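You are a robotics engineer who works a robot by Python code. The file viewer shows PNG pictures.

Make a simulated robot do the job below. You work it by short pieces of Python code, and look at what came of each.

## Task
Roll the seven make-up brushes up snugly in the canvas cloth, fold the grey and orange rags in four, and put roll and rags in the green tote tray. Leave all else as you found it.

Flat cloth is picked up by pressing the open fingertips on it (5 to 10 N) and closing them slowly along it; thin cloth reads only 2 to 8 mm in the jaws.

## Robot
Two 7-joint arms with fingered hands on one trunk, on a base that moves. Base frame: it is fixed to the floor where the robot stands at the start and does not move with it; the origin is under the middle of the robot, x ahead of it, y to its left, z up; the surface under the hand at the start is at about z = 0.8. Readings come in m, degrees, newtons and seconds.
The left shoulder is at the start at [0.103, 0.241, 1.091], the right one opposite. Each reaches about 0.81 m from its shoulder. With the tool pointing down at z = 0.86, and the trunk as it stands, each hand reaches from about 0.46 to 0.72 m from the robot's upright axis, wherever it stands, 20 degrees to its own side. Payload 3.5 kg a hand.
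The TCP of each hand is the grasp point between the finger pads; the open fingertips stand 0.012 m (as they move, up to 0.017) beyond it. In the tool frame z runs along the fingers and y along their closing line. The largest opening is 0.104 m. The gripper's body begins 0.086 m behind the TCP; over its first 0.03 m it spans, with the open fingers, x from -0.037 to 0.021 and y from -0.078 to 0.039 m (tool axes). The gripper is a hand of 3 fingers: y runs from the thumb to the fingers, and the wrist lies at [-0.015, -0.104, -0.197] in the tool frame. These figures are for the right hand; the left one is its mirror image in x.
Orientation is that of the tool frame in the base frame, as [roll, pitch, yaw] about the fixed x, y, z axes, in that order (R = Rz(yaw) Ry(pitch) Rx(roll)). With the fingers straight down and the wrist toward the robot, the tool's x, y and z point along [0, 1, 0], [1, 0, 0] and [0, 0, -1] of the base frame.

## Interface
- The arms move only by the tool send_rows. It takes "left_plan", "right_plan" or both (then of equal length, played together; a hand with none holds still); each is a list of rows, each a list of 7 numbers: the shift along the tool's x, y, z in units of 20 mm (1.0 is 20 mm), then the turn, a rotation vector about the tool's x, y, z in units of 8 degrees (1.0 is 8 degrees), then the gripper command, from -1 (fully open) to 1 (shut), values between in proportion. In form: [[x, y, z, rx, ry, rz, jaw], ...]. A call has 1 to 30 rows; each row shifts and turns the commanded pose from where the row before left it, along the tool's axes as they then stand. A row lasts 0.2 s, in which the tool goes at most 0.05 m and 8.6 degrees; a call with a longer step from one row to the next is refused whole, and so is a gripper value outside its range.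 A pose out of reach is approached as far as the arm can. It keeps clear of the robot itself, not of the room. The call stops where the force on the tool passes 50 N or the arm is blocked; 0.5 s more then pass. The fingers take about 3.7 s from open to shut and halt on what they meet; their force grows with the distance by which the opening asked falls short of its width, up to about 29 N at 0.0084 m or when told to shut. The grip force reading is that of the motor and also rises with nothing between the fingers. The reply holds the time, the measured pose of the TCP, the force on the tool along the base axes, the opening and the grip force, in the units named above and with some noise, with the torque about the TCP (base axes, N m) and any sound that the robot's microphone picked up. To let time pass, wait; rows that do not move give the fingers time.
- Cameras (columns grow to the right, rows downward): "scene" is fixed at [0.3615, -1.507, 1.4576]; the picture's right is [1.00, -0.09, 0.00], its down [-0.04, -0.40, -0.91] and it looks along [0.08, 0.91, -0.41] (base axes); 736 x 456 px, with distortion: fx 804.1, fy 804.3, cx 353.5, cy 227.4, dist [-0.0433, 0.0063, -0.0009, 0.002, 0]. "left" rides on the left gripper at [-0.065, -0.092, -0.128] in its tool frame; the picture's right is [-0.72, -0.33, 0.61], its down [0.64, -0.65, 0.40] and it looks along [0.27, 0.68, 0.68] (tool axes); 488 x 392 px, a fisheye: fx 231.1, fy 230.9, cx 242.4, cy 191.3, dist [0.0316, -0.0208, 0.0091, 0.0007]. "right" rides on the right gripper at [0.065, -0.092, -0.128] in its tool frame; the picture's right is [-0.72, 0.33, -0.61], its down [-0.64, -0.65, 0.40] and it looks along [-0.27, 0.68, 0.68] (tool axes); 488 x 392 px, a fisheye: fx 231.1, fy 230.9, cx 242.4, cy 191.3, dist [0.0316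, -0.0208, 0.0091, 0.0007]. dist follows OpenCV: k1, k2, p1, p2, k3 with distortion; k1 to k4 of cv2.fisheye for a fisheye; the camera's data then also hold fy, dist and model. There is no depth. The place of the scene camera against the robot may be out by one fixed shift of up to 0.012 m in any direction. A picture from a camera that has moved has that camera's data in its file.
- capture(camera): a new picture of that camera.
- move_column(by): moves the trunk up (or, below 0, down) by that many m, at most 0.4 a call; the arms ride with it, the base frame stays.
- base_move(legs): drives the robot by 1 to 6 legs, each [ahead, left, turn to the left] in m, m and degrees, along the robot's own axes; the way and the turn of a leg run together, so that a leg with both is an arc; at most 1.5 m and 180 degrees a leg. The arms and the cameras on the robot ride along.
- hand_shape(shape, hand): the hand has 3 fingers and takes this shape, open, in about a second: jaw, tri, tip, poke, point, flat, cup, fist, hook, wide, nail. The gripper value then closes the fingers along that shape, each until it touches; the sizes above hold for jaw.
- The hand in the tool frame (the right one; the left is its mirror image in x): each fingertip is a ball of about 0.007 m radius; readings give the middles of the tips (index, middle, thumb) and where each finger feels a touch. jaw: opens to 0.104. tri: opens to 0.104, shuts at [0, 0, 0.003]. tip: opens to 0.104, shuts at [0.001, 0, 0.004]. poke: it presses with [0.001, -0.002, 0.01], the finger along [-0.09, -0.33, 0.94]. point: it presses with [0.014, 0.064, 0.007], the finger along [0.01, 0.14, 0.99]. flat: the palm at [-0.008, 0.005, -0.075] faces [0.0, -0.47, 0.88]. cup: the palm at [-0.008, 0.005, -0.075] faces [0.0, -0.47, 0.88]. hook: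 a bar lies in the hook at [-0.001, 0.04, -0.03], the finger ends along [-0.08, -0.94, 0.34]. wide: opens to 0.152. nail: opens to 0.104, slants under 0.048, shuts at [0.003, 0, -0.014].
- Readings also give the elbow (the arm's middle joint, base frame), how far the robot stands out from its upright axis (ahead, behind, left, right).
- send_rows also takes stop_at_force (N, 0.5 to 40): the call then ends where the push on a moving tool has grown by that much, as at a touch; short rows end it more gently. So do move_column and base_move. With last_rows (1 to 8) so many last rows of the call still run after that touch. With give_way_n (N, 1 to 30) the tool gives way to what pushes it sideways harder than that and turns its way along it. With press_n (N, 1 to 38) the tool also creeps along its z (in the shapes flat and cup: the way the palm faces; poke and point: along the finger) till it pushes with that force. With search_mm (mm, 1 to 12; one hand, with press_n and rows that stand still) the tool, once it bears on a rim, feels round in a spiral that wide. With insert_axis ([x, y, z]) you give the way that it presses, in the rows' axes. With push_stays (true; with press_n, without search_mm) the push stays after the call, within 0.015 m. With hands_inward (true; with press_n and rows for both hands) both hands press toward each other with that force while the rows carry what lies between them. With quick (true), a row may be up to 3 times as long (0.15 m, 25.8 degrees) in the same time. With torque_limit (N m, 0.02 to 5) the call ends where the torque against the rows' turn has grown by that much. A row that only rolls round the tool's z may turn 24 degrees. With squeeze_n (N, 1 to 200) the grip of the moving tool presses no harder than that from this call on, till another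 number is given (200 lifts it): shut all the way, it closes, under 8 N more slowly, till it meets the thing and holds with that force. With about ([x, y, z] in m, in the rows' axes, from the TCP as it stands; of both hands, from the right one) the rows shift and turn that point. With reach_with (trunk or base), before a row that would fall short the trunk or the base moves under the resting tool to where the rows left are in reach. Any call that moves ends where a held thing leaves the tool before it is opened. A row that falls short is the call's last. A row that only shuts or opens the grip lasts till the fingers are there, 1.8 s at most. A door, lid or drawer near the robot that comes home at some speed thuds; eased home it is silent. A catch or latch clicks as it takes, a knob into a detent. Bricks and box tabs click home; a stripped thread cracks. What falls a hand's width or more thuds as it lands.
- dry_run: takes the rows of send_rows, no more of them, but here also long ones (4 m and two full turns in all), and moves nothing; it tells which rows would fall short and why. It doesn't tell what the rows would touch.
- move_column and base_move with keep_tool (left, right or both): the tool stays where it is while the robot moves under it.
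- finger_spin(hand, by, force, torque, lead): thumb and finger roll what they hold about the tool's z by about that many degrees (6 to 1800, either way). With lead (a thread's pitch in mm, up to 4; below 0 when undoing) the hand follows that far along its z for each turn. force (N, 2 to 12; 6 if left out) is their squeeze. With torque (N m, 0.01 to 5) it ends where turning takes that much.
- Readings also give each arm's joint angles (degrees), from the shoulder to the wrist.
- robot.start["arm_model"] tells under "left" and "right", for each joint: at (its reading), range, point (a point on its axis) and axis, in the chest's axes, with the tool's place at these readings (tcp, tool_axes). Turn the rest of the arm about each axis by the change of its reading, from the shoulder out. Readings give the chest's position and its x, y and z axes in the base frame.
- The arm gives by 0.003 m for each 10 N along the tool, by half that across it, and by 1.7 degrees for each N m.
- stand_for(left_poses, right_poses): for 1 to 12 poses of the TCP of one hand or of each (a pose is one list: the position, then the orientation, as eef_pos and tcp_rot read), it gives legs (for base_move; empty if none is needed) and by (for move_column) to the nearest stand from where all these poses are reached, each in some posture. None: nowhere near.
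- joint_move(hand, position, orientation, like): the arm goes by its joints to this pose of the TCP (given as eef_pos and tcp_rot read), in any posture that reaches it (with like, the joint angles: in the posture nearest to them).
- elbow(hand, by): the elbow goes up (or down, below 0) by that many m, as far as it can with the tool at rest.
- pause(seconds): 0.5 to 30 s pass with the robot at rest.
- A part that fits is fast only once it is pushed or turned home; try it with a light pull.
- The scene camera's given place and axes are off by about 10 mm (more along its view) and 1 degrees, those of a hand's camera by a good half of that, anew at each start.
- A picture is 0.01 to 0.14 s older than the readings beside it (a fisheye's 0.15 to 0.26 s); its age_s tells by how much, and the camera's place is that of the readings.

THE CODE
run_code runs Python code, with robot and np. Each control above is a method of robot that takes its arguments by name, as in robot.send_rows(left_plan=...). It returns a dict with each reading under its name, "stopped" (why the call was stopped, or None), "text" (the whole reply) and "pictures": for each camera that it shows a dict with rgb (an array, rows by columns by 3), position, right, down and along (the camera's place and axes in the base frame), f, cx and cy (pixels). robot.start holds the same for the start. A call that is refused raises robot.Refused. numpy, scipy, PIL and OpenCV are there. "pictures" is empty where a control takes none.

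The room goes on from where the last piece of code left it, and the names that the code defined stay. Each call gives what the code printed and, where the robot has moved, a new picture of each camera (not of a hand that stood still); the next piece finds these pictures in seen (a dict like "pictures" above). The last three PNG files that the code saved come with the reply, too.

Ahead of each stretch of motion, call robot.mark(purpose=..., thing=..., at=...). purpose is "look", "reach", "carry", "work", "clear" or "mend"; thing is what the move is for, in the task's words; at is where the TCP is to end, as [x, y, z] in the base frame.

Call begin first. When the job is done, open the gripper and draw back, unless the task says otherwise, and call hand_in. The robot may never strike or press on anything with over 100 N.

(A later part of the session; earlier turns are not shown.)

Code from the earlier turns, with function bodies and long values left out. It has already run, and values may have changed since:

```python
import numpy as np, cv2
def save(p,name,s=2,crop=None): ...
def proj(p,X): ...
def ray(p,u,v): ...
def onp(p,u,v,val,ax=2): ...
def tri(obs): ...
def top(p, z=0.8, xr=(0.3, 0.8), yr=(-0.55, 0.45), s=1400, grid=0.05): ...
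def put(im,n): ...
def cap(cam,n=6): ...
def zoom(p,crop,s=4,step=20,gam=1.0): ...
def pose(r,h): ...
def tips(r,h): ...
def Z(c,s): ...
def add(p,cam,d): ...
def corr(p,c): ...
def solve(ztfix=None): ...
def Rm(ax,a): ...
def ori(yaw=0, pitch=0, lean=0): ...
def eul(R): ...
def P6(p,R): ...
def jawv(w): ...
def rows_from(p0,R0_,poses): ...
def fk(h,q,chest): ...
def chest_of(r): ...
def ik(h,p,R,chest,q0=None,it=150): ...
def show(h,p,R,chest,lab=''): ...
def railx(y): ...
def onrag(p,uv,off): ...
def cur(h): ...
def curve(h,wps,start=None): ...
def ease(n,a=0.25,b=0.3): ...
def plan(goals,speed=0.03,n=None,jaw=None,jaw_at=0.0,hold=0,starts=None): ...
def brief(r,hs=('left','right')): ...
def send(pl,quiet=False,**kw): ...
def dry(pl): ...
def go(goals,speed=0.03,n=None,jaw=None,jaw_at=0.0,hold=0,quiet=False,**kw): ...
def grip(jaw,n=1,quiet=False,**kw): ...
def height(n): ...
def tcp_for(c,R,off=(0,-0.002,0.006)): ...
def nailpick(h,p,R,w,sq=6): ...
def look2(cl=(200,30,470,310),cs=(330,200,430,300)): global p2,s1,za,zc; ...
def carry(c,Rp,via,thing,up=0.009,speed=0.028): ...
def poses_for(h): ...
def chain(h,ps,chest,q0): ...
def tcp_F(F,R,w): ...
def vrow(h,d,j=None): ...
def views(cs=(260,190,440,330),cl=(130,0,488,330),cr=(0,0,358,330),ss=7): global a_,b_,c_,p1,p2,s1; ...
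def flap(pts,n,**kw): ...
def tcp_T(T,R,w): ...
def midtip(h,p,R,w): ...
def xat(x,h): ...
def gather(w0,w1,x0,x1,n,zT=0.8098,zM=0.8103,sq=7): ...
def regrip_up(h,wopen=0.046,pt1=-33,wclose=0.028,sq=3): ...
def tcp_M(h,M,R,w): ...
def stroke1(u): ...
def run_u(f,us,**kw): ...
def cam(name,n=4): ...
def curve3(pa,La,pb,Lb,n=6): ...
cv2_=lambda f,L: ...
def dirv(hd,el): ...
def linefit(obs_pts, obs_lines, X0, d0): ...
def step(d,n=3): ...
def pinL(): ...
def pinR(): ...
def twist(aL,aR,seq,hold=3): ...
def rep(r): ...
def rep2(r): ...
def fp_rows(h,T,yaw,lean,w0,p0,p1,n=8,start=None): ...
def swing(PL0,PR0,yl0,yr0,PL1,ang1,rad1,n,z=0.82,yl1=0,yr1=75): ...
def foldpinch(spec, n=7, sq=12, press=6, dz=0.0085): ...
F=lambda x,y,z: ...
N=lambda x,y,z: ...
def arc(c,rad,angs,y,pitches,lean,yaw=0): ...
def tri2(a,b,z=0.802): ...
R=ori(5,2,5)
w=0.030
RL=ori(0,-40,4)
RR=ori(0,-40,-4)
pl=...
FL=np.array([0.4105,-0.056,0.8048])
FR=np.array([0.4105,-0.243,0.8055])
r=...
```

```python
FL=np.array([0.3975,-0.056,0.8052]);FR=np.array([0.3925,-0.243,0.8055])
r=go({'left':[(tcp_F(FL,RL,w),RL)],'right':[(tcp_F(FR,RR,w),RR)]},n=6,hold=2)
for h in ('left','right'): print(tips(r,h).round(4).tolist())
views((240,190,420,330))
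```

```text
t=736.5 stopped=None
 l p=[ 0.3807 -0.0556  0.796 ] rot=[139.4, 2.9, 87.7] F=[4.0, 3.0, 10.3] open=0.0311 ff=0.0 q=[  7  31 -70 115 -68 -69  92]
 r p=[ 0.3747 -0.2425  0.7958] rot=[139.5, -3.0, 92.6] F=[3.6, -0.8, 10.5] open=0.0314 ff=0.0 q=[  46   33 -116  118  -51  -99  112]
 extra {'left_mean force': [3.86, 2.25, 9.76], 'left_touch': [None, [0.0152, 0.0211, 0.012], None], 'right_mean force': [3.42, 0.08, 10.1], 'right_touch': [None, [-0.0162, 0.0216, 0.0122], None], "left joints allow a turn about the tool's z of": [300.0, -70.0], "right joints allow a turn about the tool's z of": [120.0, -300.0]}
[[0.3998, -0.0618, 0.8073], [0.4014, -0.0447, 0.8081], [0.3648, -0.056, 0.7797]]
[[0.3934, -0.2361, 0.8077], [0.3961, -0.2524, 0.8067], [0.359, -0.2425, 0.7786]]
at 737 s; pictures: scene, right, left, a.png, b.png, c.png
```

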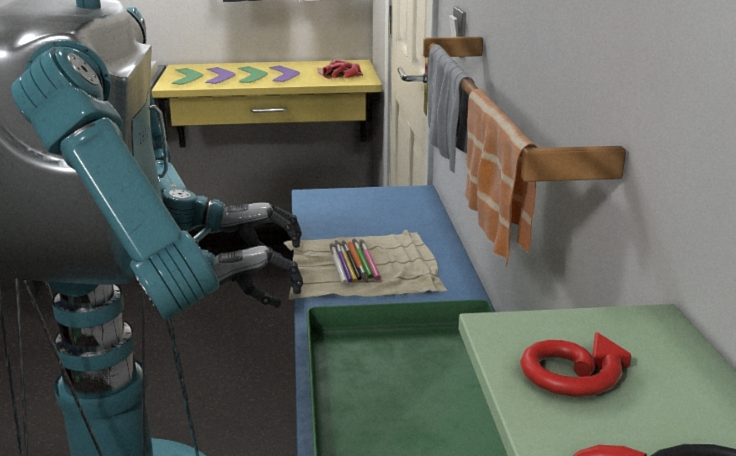

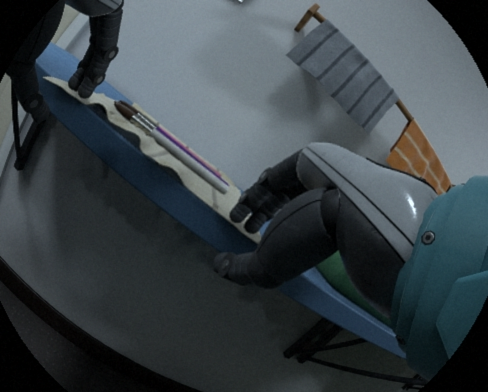

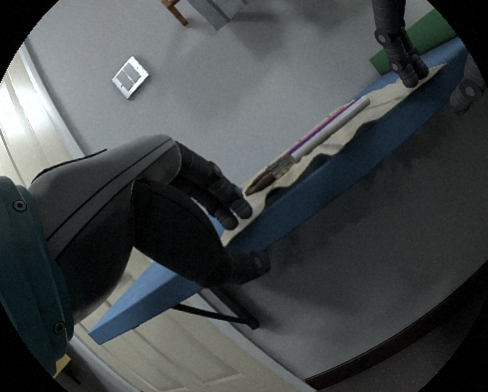

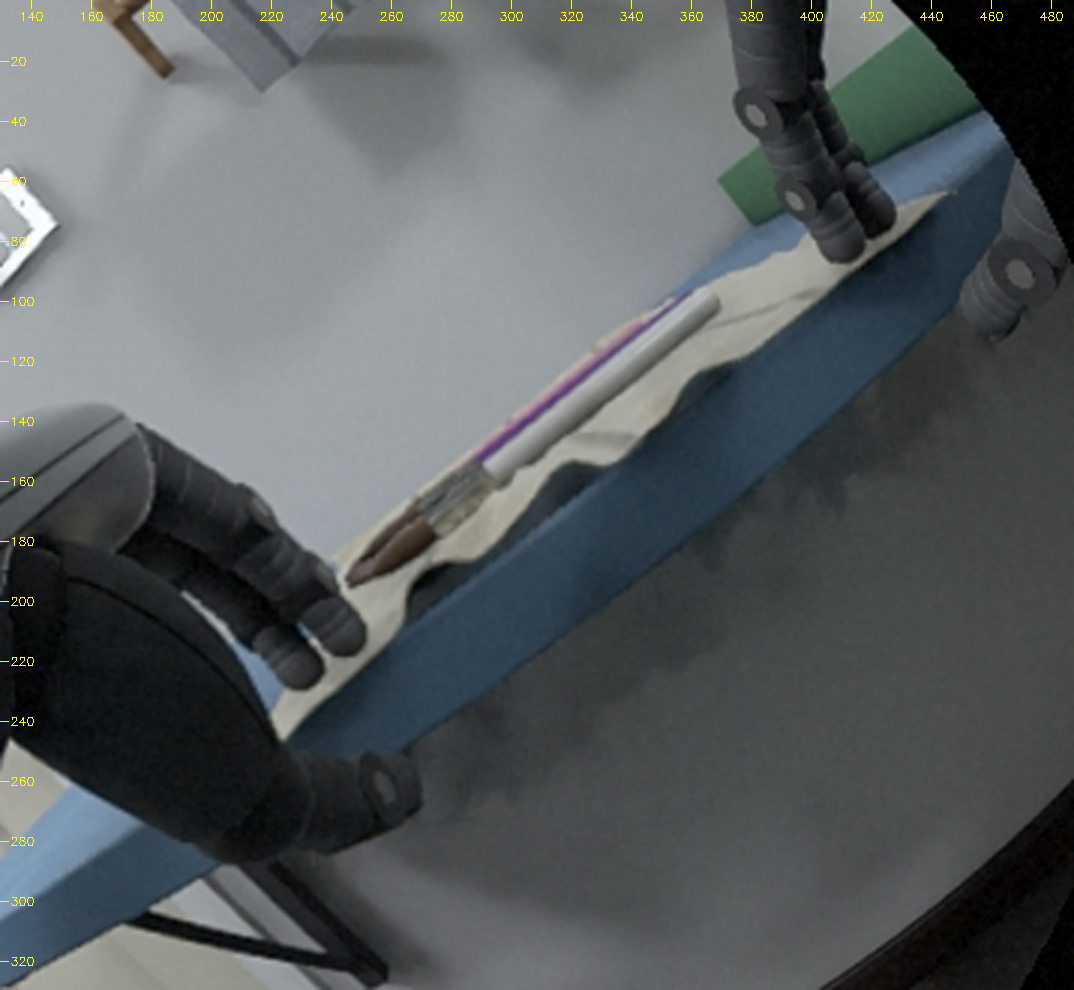

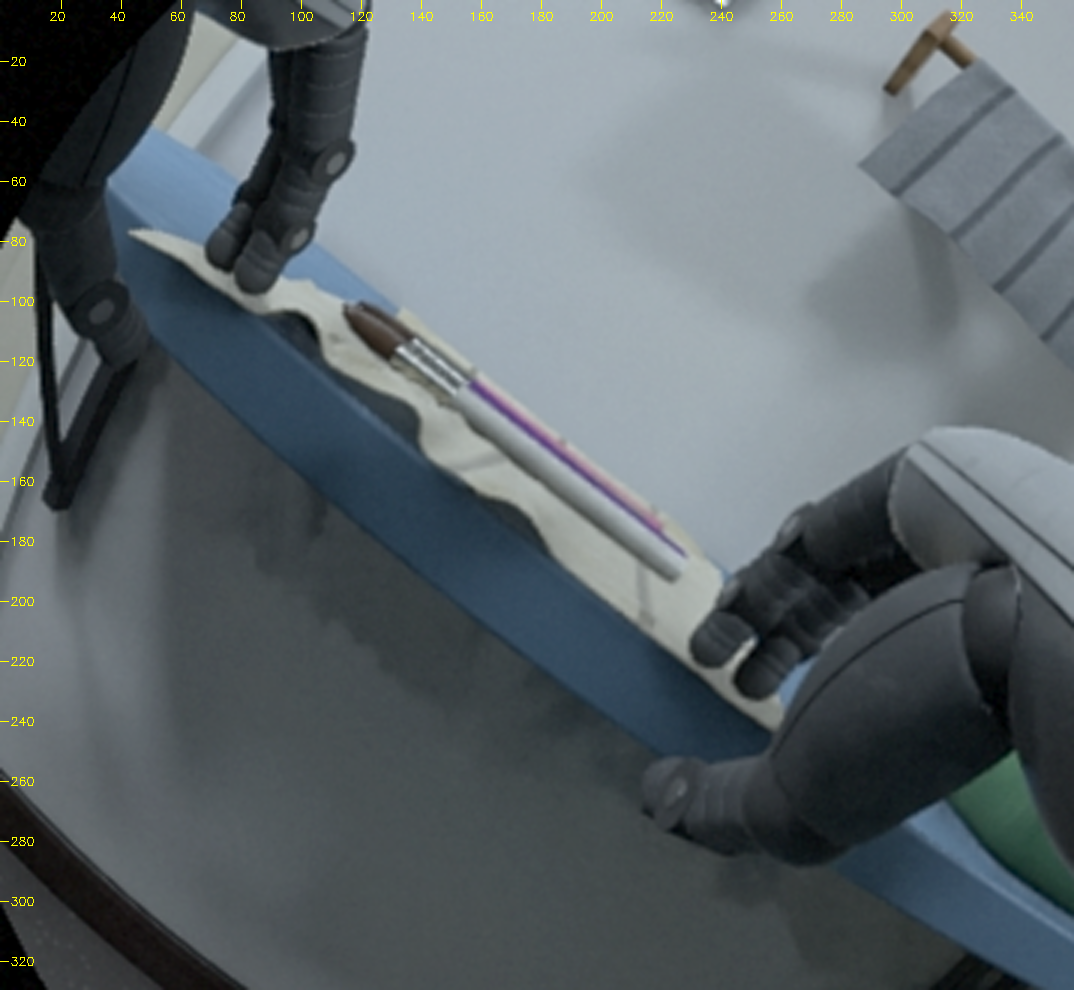

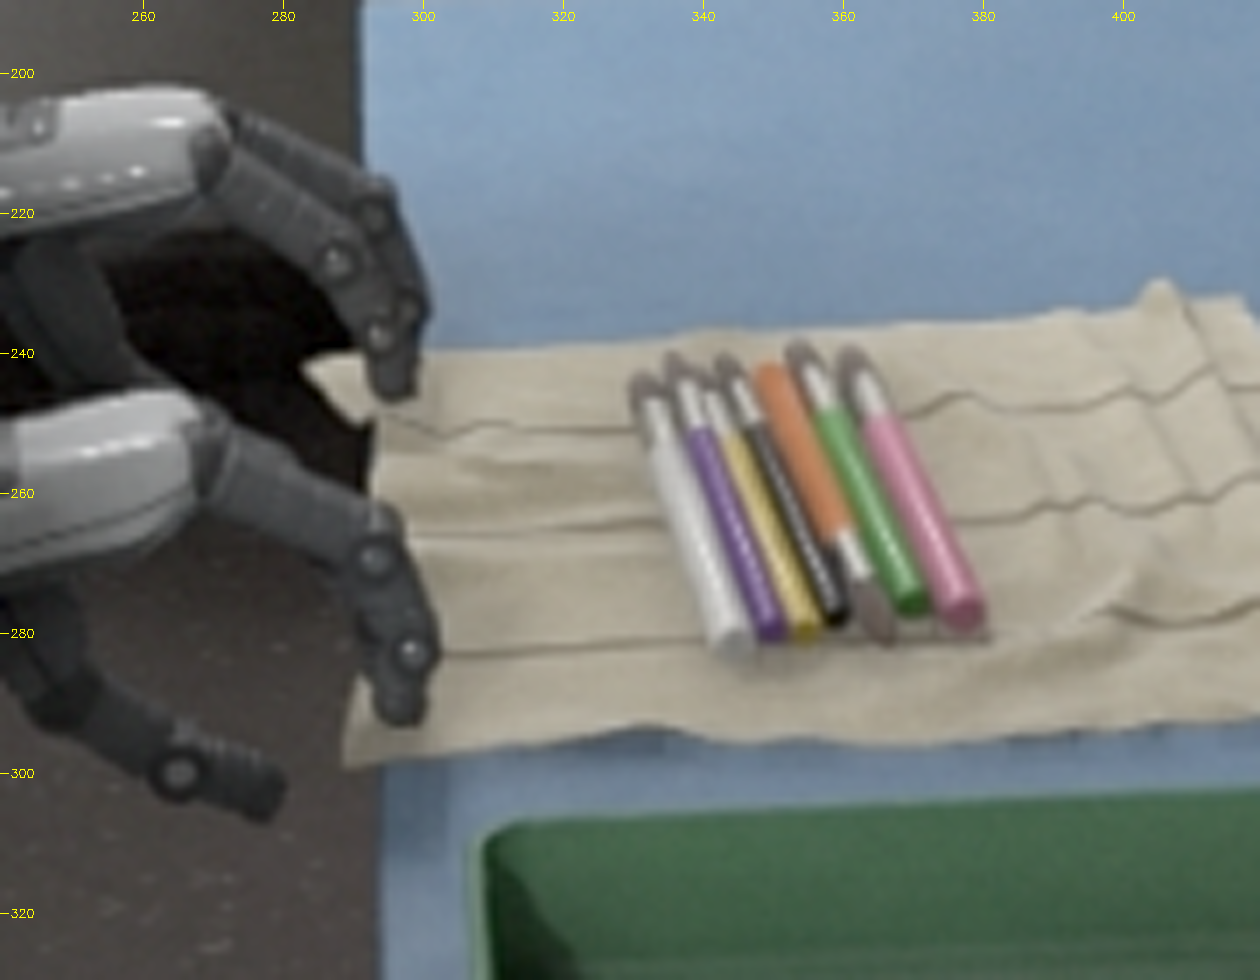

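```python
robot.mark(purpose='reach',thing='near edge of the canvas cloth',at=[0.39,-0.055,0.806])
def fclose(h,F0,F1,R,w0,n=7):
    ps=[]
    for i in range(1,n+1):
        u=i/n;ww=w0*(1-u);ps.append((tcp_F(np.array(F0)+(np.array(F1)-np.array(F0))*min(1,2*u),R,ww),R,jawv(ww)))
    ps+=[(ps[-1][0],R,1.0)]*2
    return rows_from(*cur(h),ps)
pl={'left_plan':fclose('left',[0.3995,-0.056,0.8065],[0.3975,-0.056,0.8075],RL,w),'right_plan':fclose('right',[0.3945,-0.243,0.8065],[0.3925,-0.243,0.8075],RR,w)}
r=send(pl,squeeze_n=14)
for h in ('left','right'): print(tips(r,h).round(4).tolist())
if not r['stopped']:
    robot.mark(purpose='work',thing='canvas cloth: bring the flap over the brushes',at=[0.41,-0.055,0.845])
    r=go({'left':[([0.392,-0.054,0.82],RL),([0.403,-0.051,0.842],ori(0,-36,5))],'right':[([0.387,-0.244,0.82],RR),([0.402,-0.245,0.842],ori(0,-36,-5))]},n=6,hold=1)
    for h in ('left','right'): print(tips(r,h).round(4).tolist())
views((240,190,420,330))
```

```text
t=739.5 stopped=None
 l p=[ 0.3877 -0.056   0.8028] rot=[140.6, 3.0, 87.3] F=[-0.6, 2.7, 6.5] open=0.0000 ff=4.9 q=[  8  31 -69 117 -65 -68  89]
 r p=[ 0.3829 -0.2438  0.803 ] rot=[140.4, -3.2, 92.5] F=[-0.2, -0.9, 7.1] open=0.0000 ff=4.8 q=[  47   34 -114  119  -49  -97  111]
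 extra {'left_mean force': [0.35, 2.77, 7.28], 'left_touch': [None, None, [0.0, 0.0008, 0.0076]], 'right_mean force': [0.5, -0.69, 7.05], 'right_touch': [None, None, [0.0009, 0.0019, 0.0081]], "left joints allow a turn about the tool's z of": [310.0, -70.0], "right joints allow a turn about the tool's z of": [110.0, -300.0]}
[[0.4002, -0.0629, 0.8066], [0.4032, -0.0447, 0.8086], [0.3867, -0.0561, 0.7974]]
[[0.3943, -0.237, 0.8069], [0.3978, -0.2552, 0.8091], [0.3836, -0.2435, 0.798]]
t=741.5 stopped=None
 l p=[ 0.4033 -0.0512  0.8396] rot=[144.0, 4.1, 87.1] F=[0.6, 1.5, 1.2] open=0.0000 ff=14.4 q=[ 12  33 -66 126 -52 -70  80]
 r p=[ 0.4024 -0.2449  0.8411] rot=[144.1, -4.0, 93.2] F=[0.9, 0.7, 2.9] open=0.0000 ff=14.3 q=[  53   38 -111  128  -40  -95  106]
 extra {"left joints allow a turn about the tool's z of": [320.0, -60.0], "right joints allow a turn about the tool's z of": [90.0, -120.0]}
[[0.4098, -0.0563, 0.8384], [0.4138, -0.0404, 0.8435], [0.4037, -0.0464, 0.8373]]
[[0.4098, -0.2387, 0.8424], [0.4145, -0.256, 0.8449], [0.4044, -0.2476, 0.8397]]
at 742 s; pictures: scene, right, left, a.png, b.png, c.png
```

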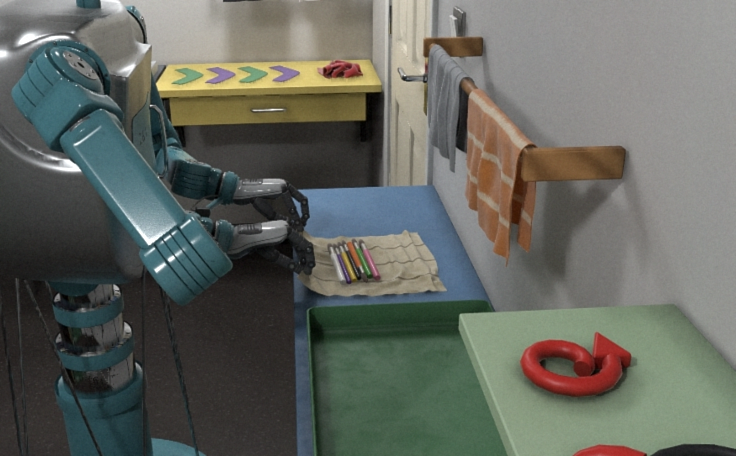

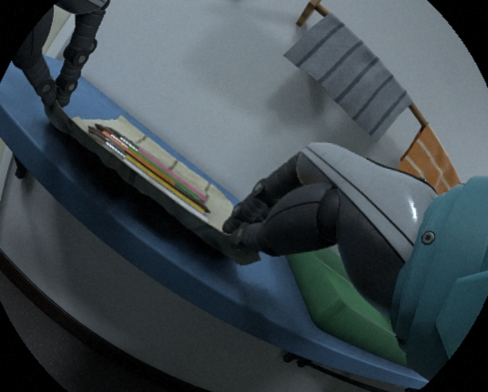

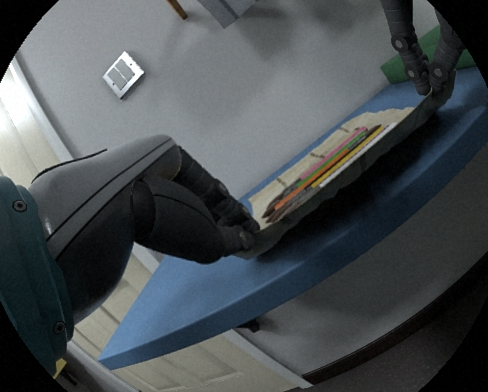

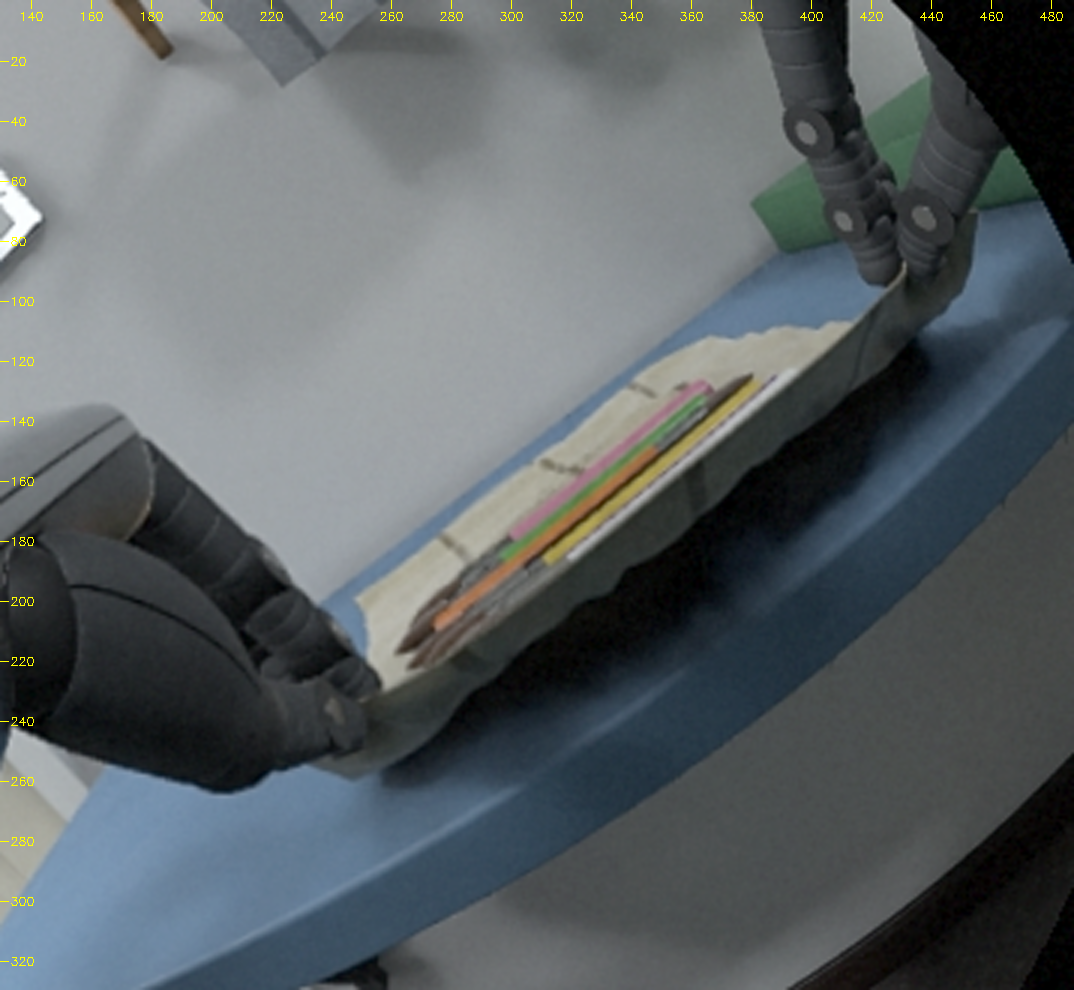

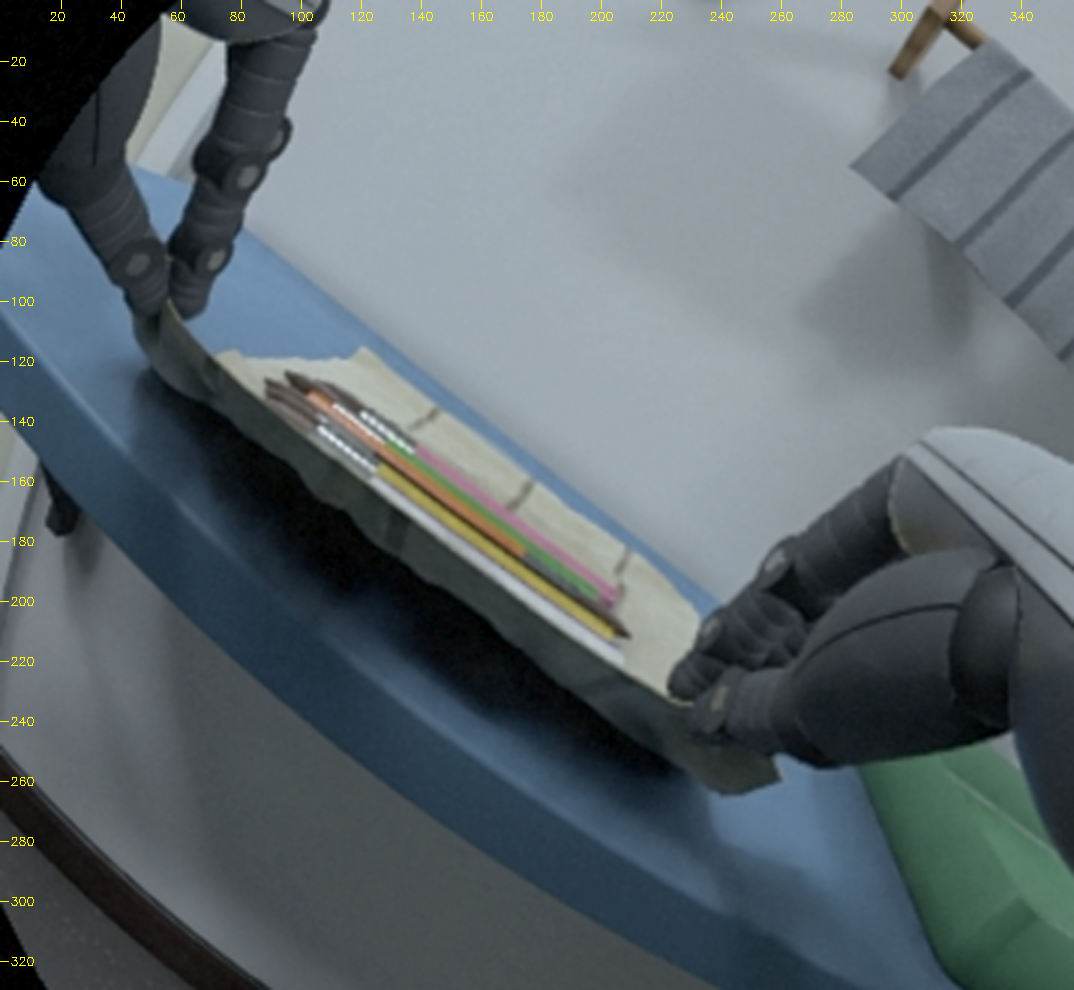

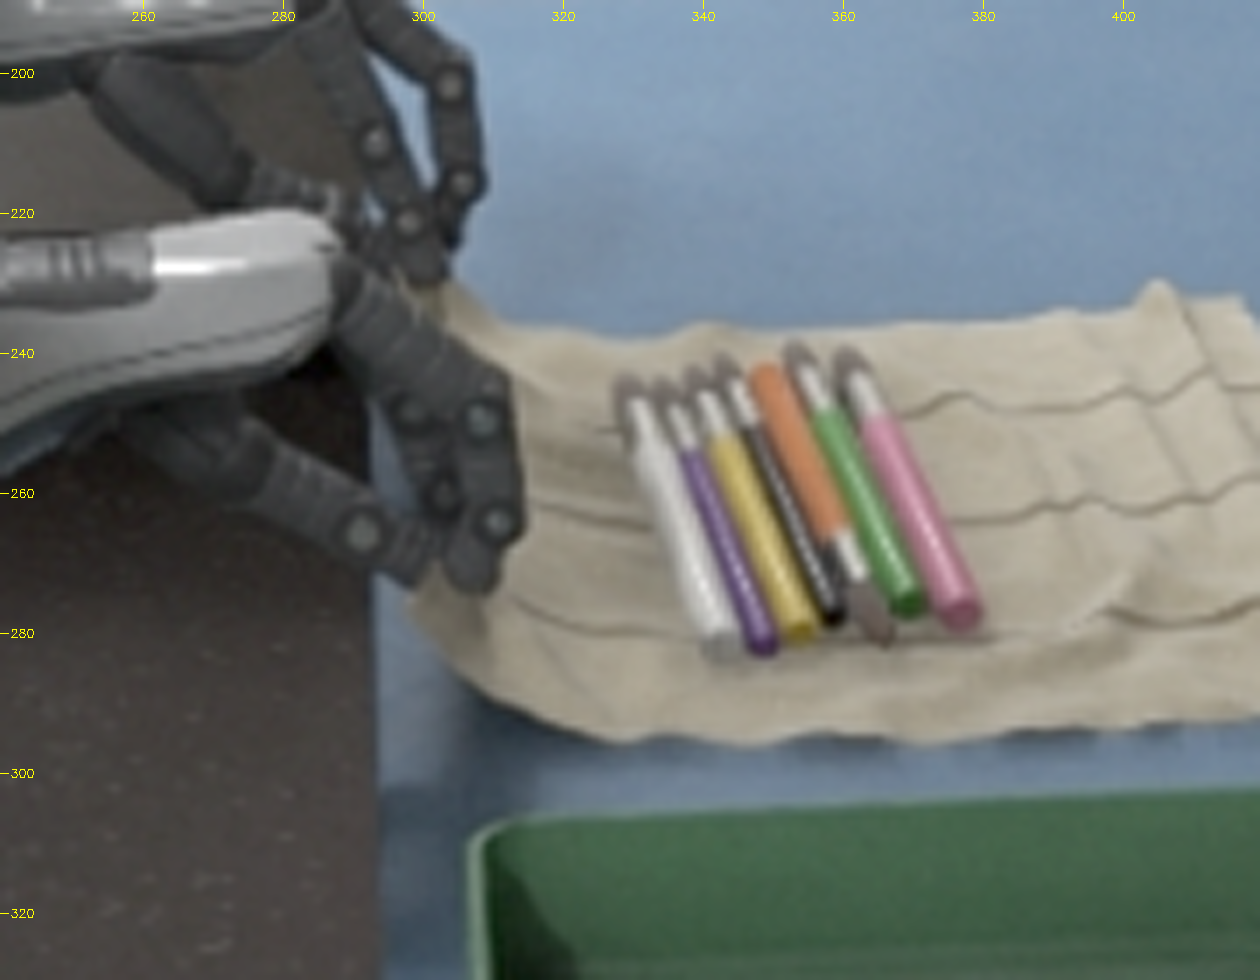

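```python
gl=[([0.425,-0.050,0.868],ori(0,-25,6)),([0.462,-0.050,0.893],ori(0,-10,6)),([0.495,-0.050,0.906],ori(0,0,6)),([0.52,-0.050,0.904],ori(0,8,6))]
gr=[([0.428,-0.246,0.868],ori(0,-25,-6)),([0.468,-0.246,0.893],ori(0,-10,-6)),([0.502,-0.246,0.906],ori(0,0,-6)),([0.528,-0.246,0.904],ori(0,8,-6))]
pl=plan({'left':gl,'right':gr},n=18,hold=2);print(dry(pl))
r=send(pl)
views((270,170,450,310))
```

```text
20 rows: every row is in reach
left fingertips at the last pose, as now bent (base frame): [[0.524, -0.055, 0.899], [0.53, -0.039, 0.898], [0.518, -0.046, 0.902]]
right fingertips at the last pose, as now bent (base frame): [[0.535, -0.24, 0.899], [0.539, -0.257, 0.897], [0.529, -0.25, 0.901]]
every row is in reach
left fingertips at the last pose, as now bent (base frame): [[0.524, -0.055, 0.899], [0.53, -0.039, 0.898], [0.518, -0.046, 0.902]]
right fingertips at the last pose, as now bent (base frame): [[0.535, -0.24, 0.899], [0.539, -0.257, 0.897], [0.529, -0.25, 0.901]]
t=749.6 stopped=None
 l p=[ 0.5198 -0.0494  0.9036] rot=[-171.6, 5.8, 91.0] F=[0.1, -1.3, -1.0] open=0.0000 ff=14.3 q=[ 47  17 -40 106  24 -99  48]
 r p=[ 0.5281 -0.2458  0.9038] rot=[-171.8, -6.0, 89.1] F=[0.6, 0.7, -0.2] open=0.0000 ff=14.3 q=[ 80  35 -83 105  49 -75  75]
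 extra {'left_mean force': [0.03, -1.41, -0.68], 'right_mean force': [0.63, 0.85, 0.15], "left joints allow a turn about the tool's z of": [140.0, -30.0], "right joints allow a turn about the tool's z of": [130.0, -140.0]}
at 750 s; pictures: scene, right, left, a.png, b.png, c.png
```

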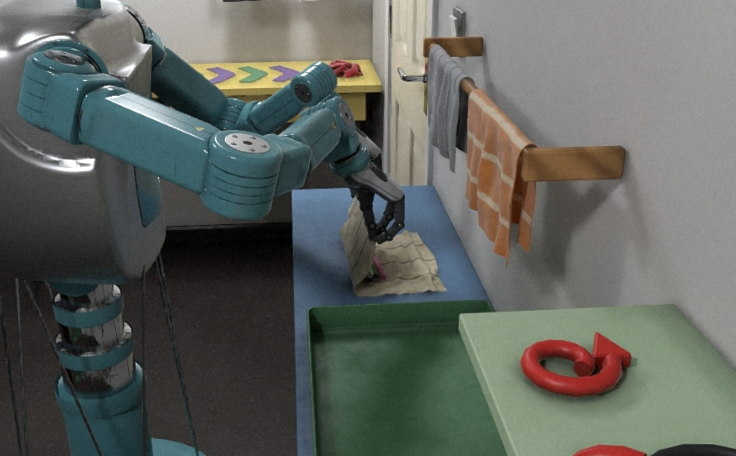

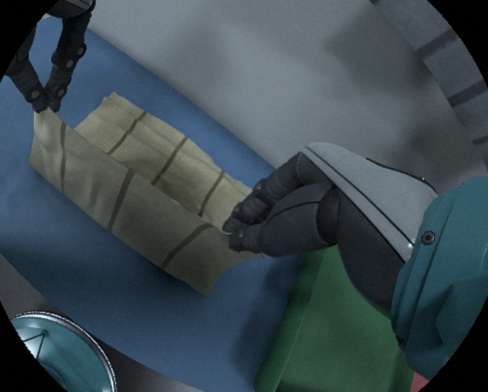

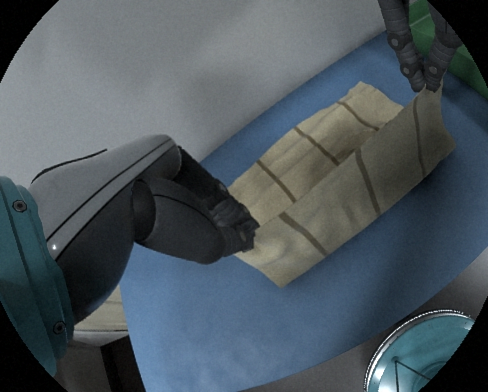

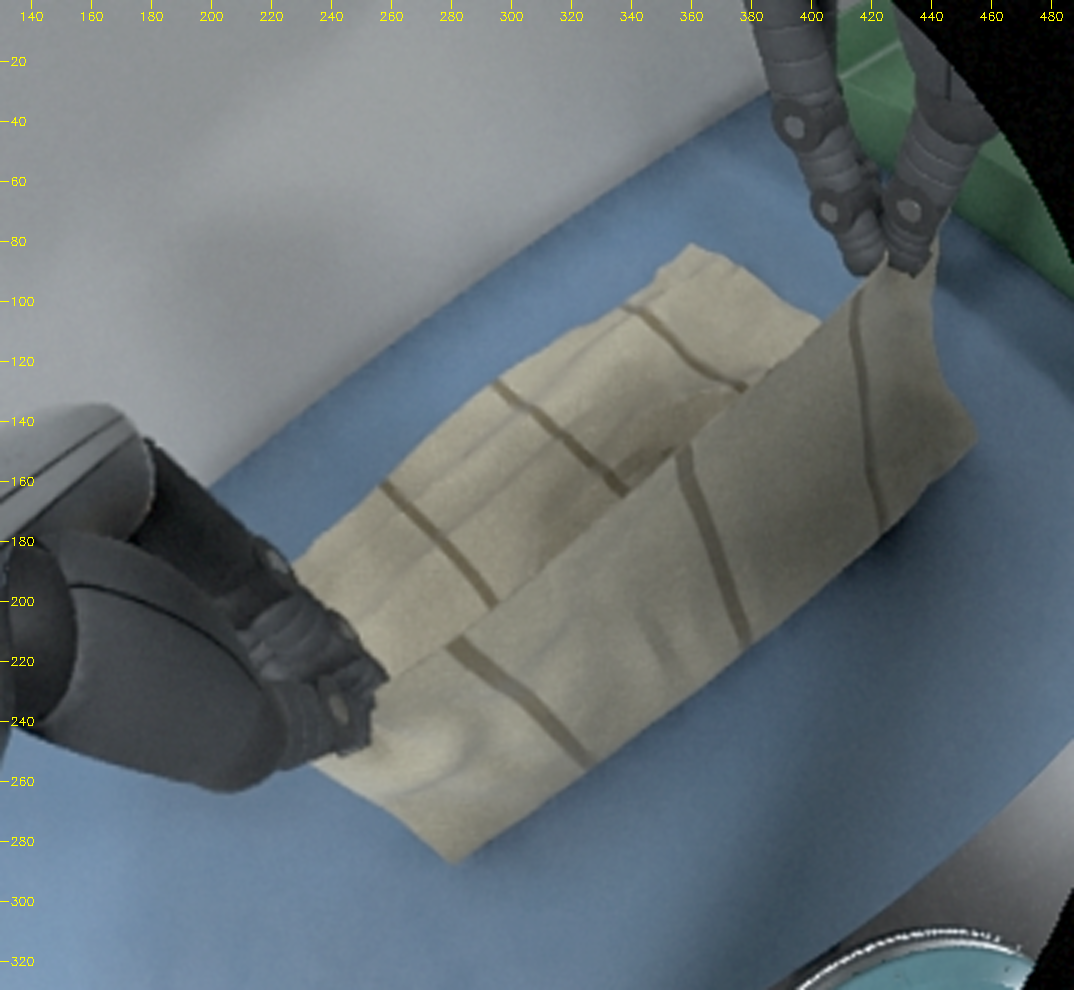

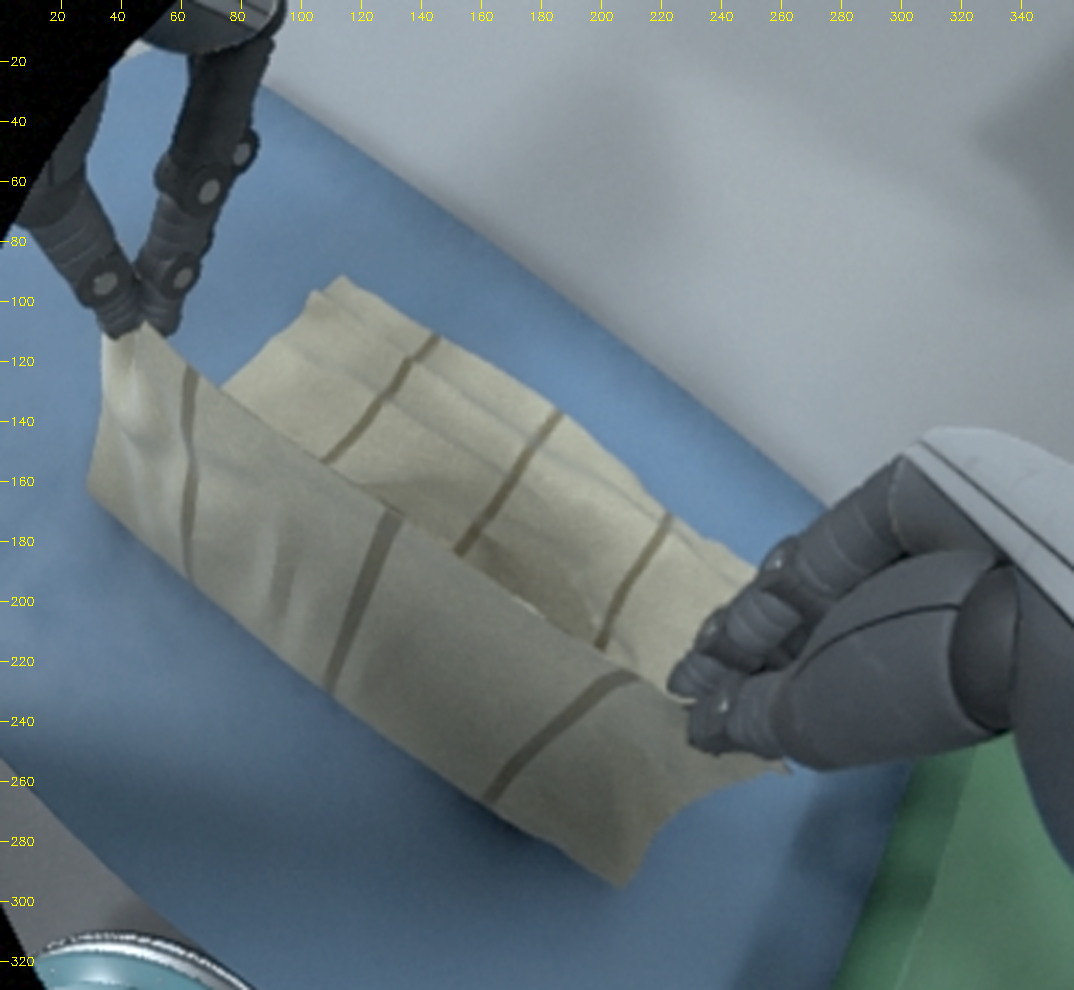

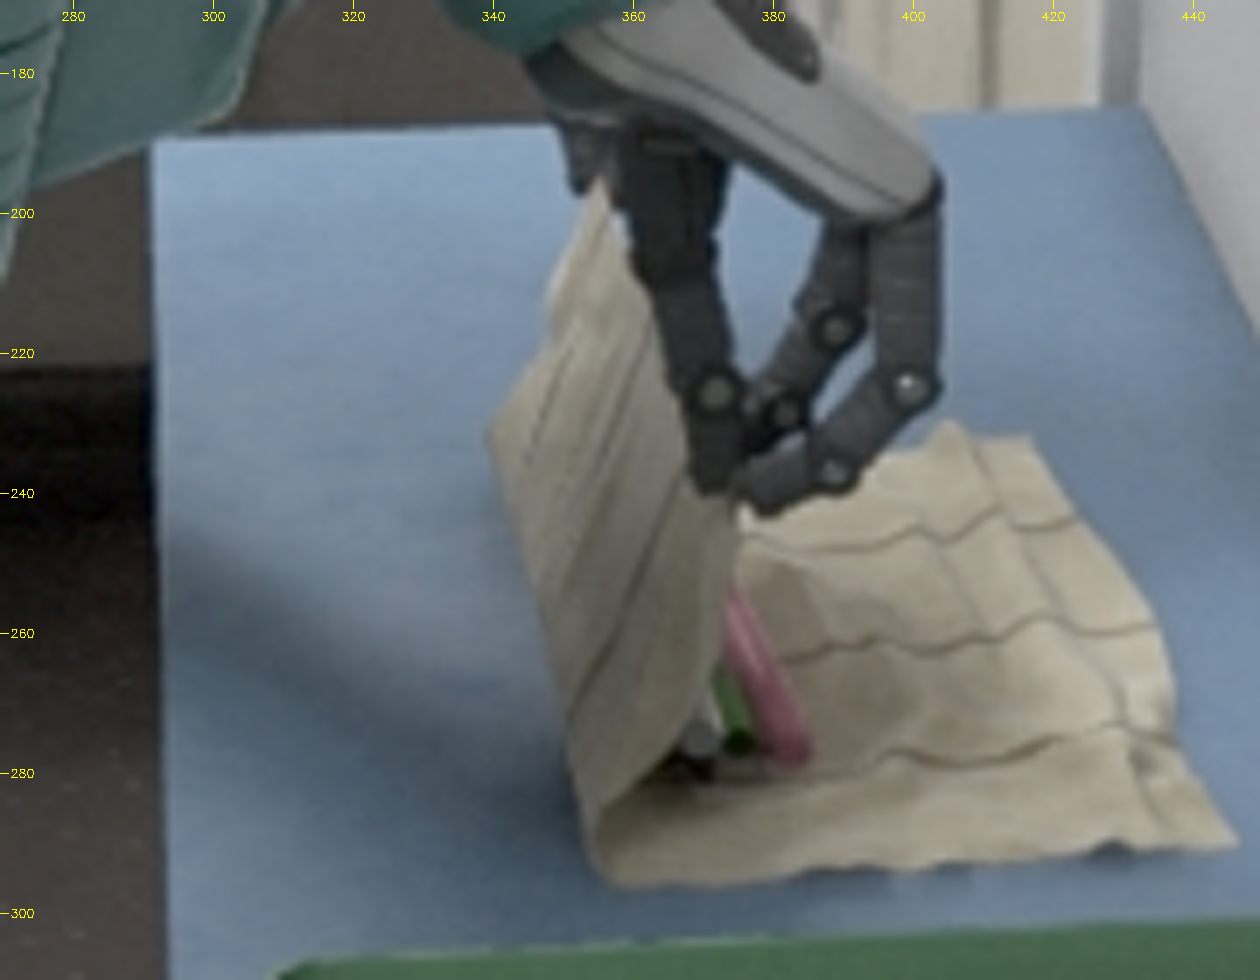

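```python
gl=[([0.538,-0.050,0.893],ori(0,12,6)),([0.558,-0.050,0.872],ori(0,17,6)),([0.569,-0.050,0.847],ori(0,22,6)),([0.569,-0.050,0.826],ori(0,24,6)),([0.566,-0.050,0.8195],ori(0,24,6))]
gr=[(np.array(p)+[0.009,-0.196,0],ori(0,pt,-6)) for (p,_),pt in zip(gl,[12,17,22,24,24])]
pl=plan({'left':gl,'right':gr},n=13,hold=2);print(dry(pl))
r=send(pl)
views((300,190,460,310),ss=8)
```

```text
15 rows: every row is in reach
left fingertips at the last pose, as now bent (base frame): [[0.568, -0.056, 0.814], [0.575, -0.039, 0.812], [0.564, -0.046, 0.818]]
right fingertips at the last pose, as now bent (base frame): [[0.58, -0.24, 0.813], [0.584, -0.257, 0.81], [0.575, -0.25, 0.816]]
every row is in reach
left fingertips at the last pose, as now bent (base frame): [[0.568, -0.056, 0.814], [0.575, -0.039, 0.812], [0.564, -0.046, 0.818]]
right fingertips at the last pose, as now bent (base frame): [[0.58, -0.24, 0.813], [0.584, -0.257, 0.81], [0.575, -0.25, 0.816]]
t=752.8 stopped=None
 l p=[ 0.5664 -0.0507  0.8197] rot=[-156.2, 5.6, 92.5] F=[0.4, -2.0, -1.3] open=0.0000 ff=14.3 q=[ 54   8 -40  68  30 -88  36]
 r p=[ 0.5756 -0.2464  0.819 ] rot=[-156.0, -5.2, 87.6] F=[1.0, 1.0, -0.6] open=0.0000 ff=13.9 q=[ 76  20 -83  66  65 -68  50]
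 extra {'left_mean force': [0.21, -1.96, -1.33], 'right_mean force': [0.94, 0.96, -0.57], "left joints allow a turn about the tool's z of": [60.0, -60.0], "right joints allow a turn about the tool's z of": [60.0, -60.0]}
at 754 s; pictures: scene, right, left, a.png, b.png, c.png
```

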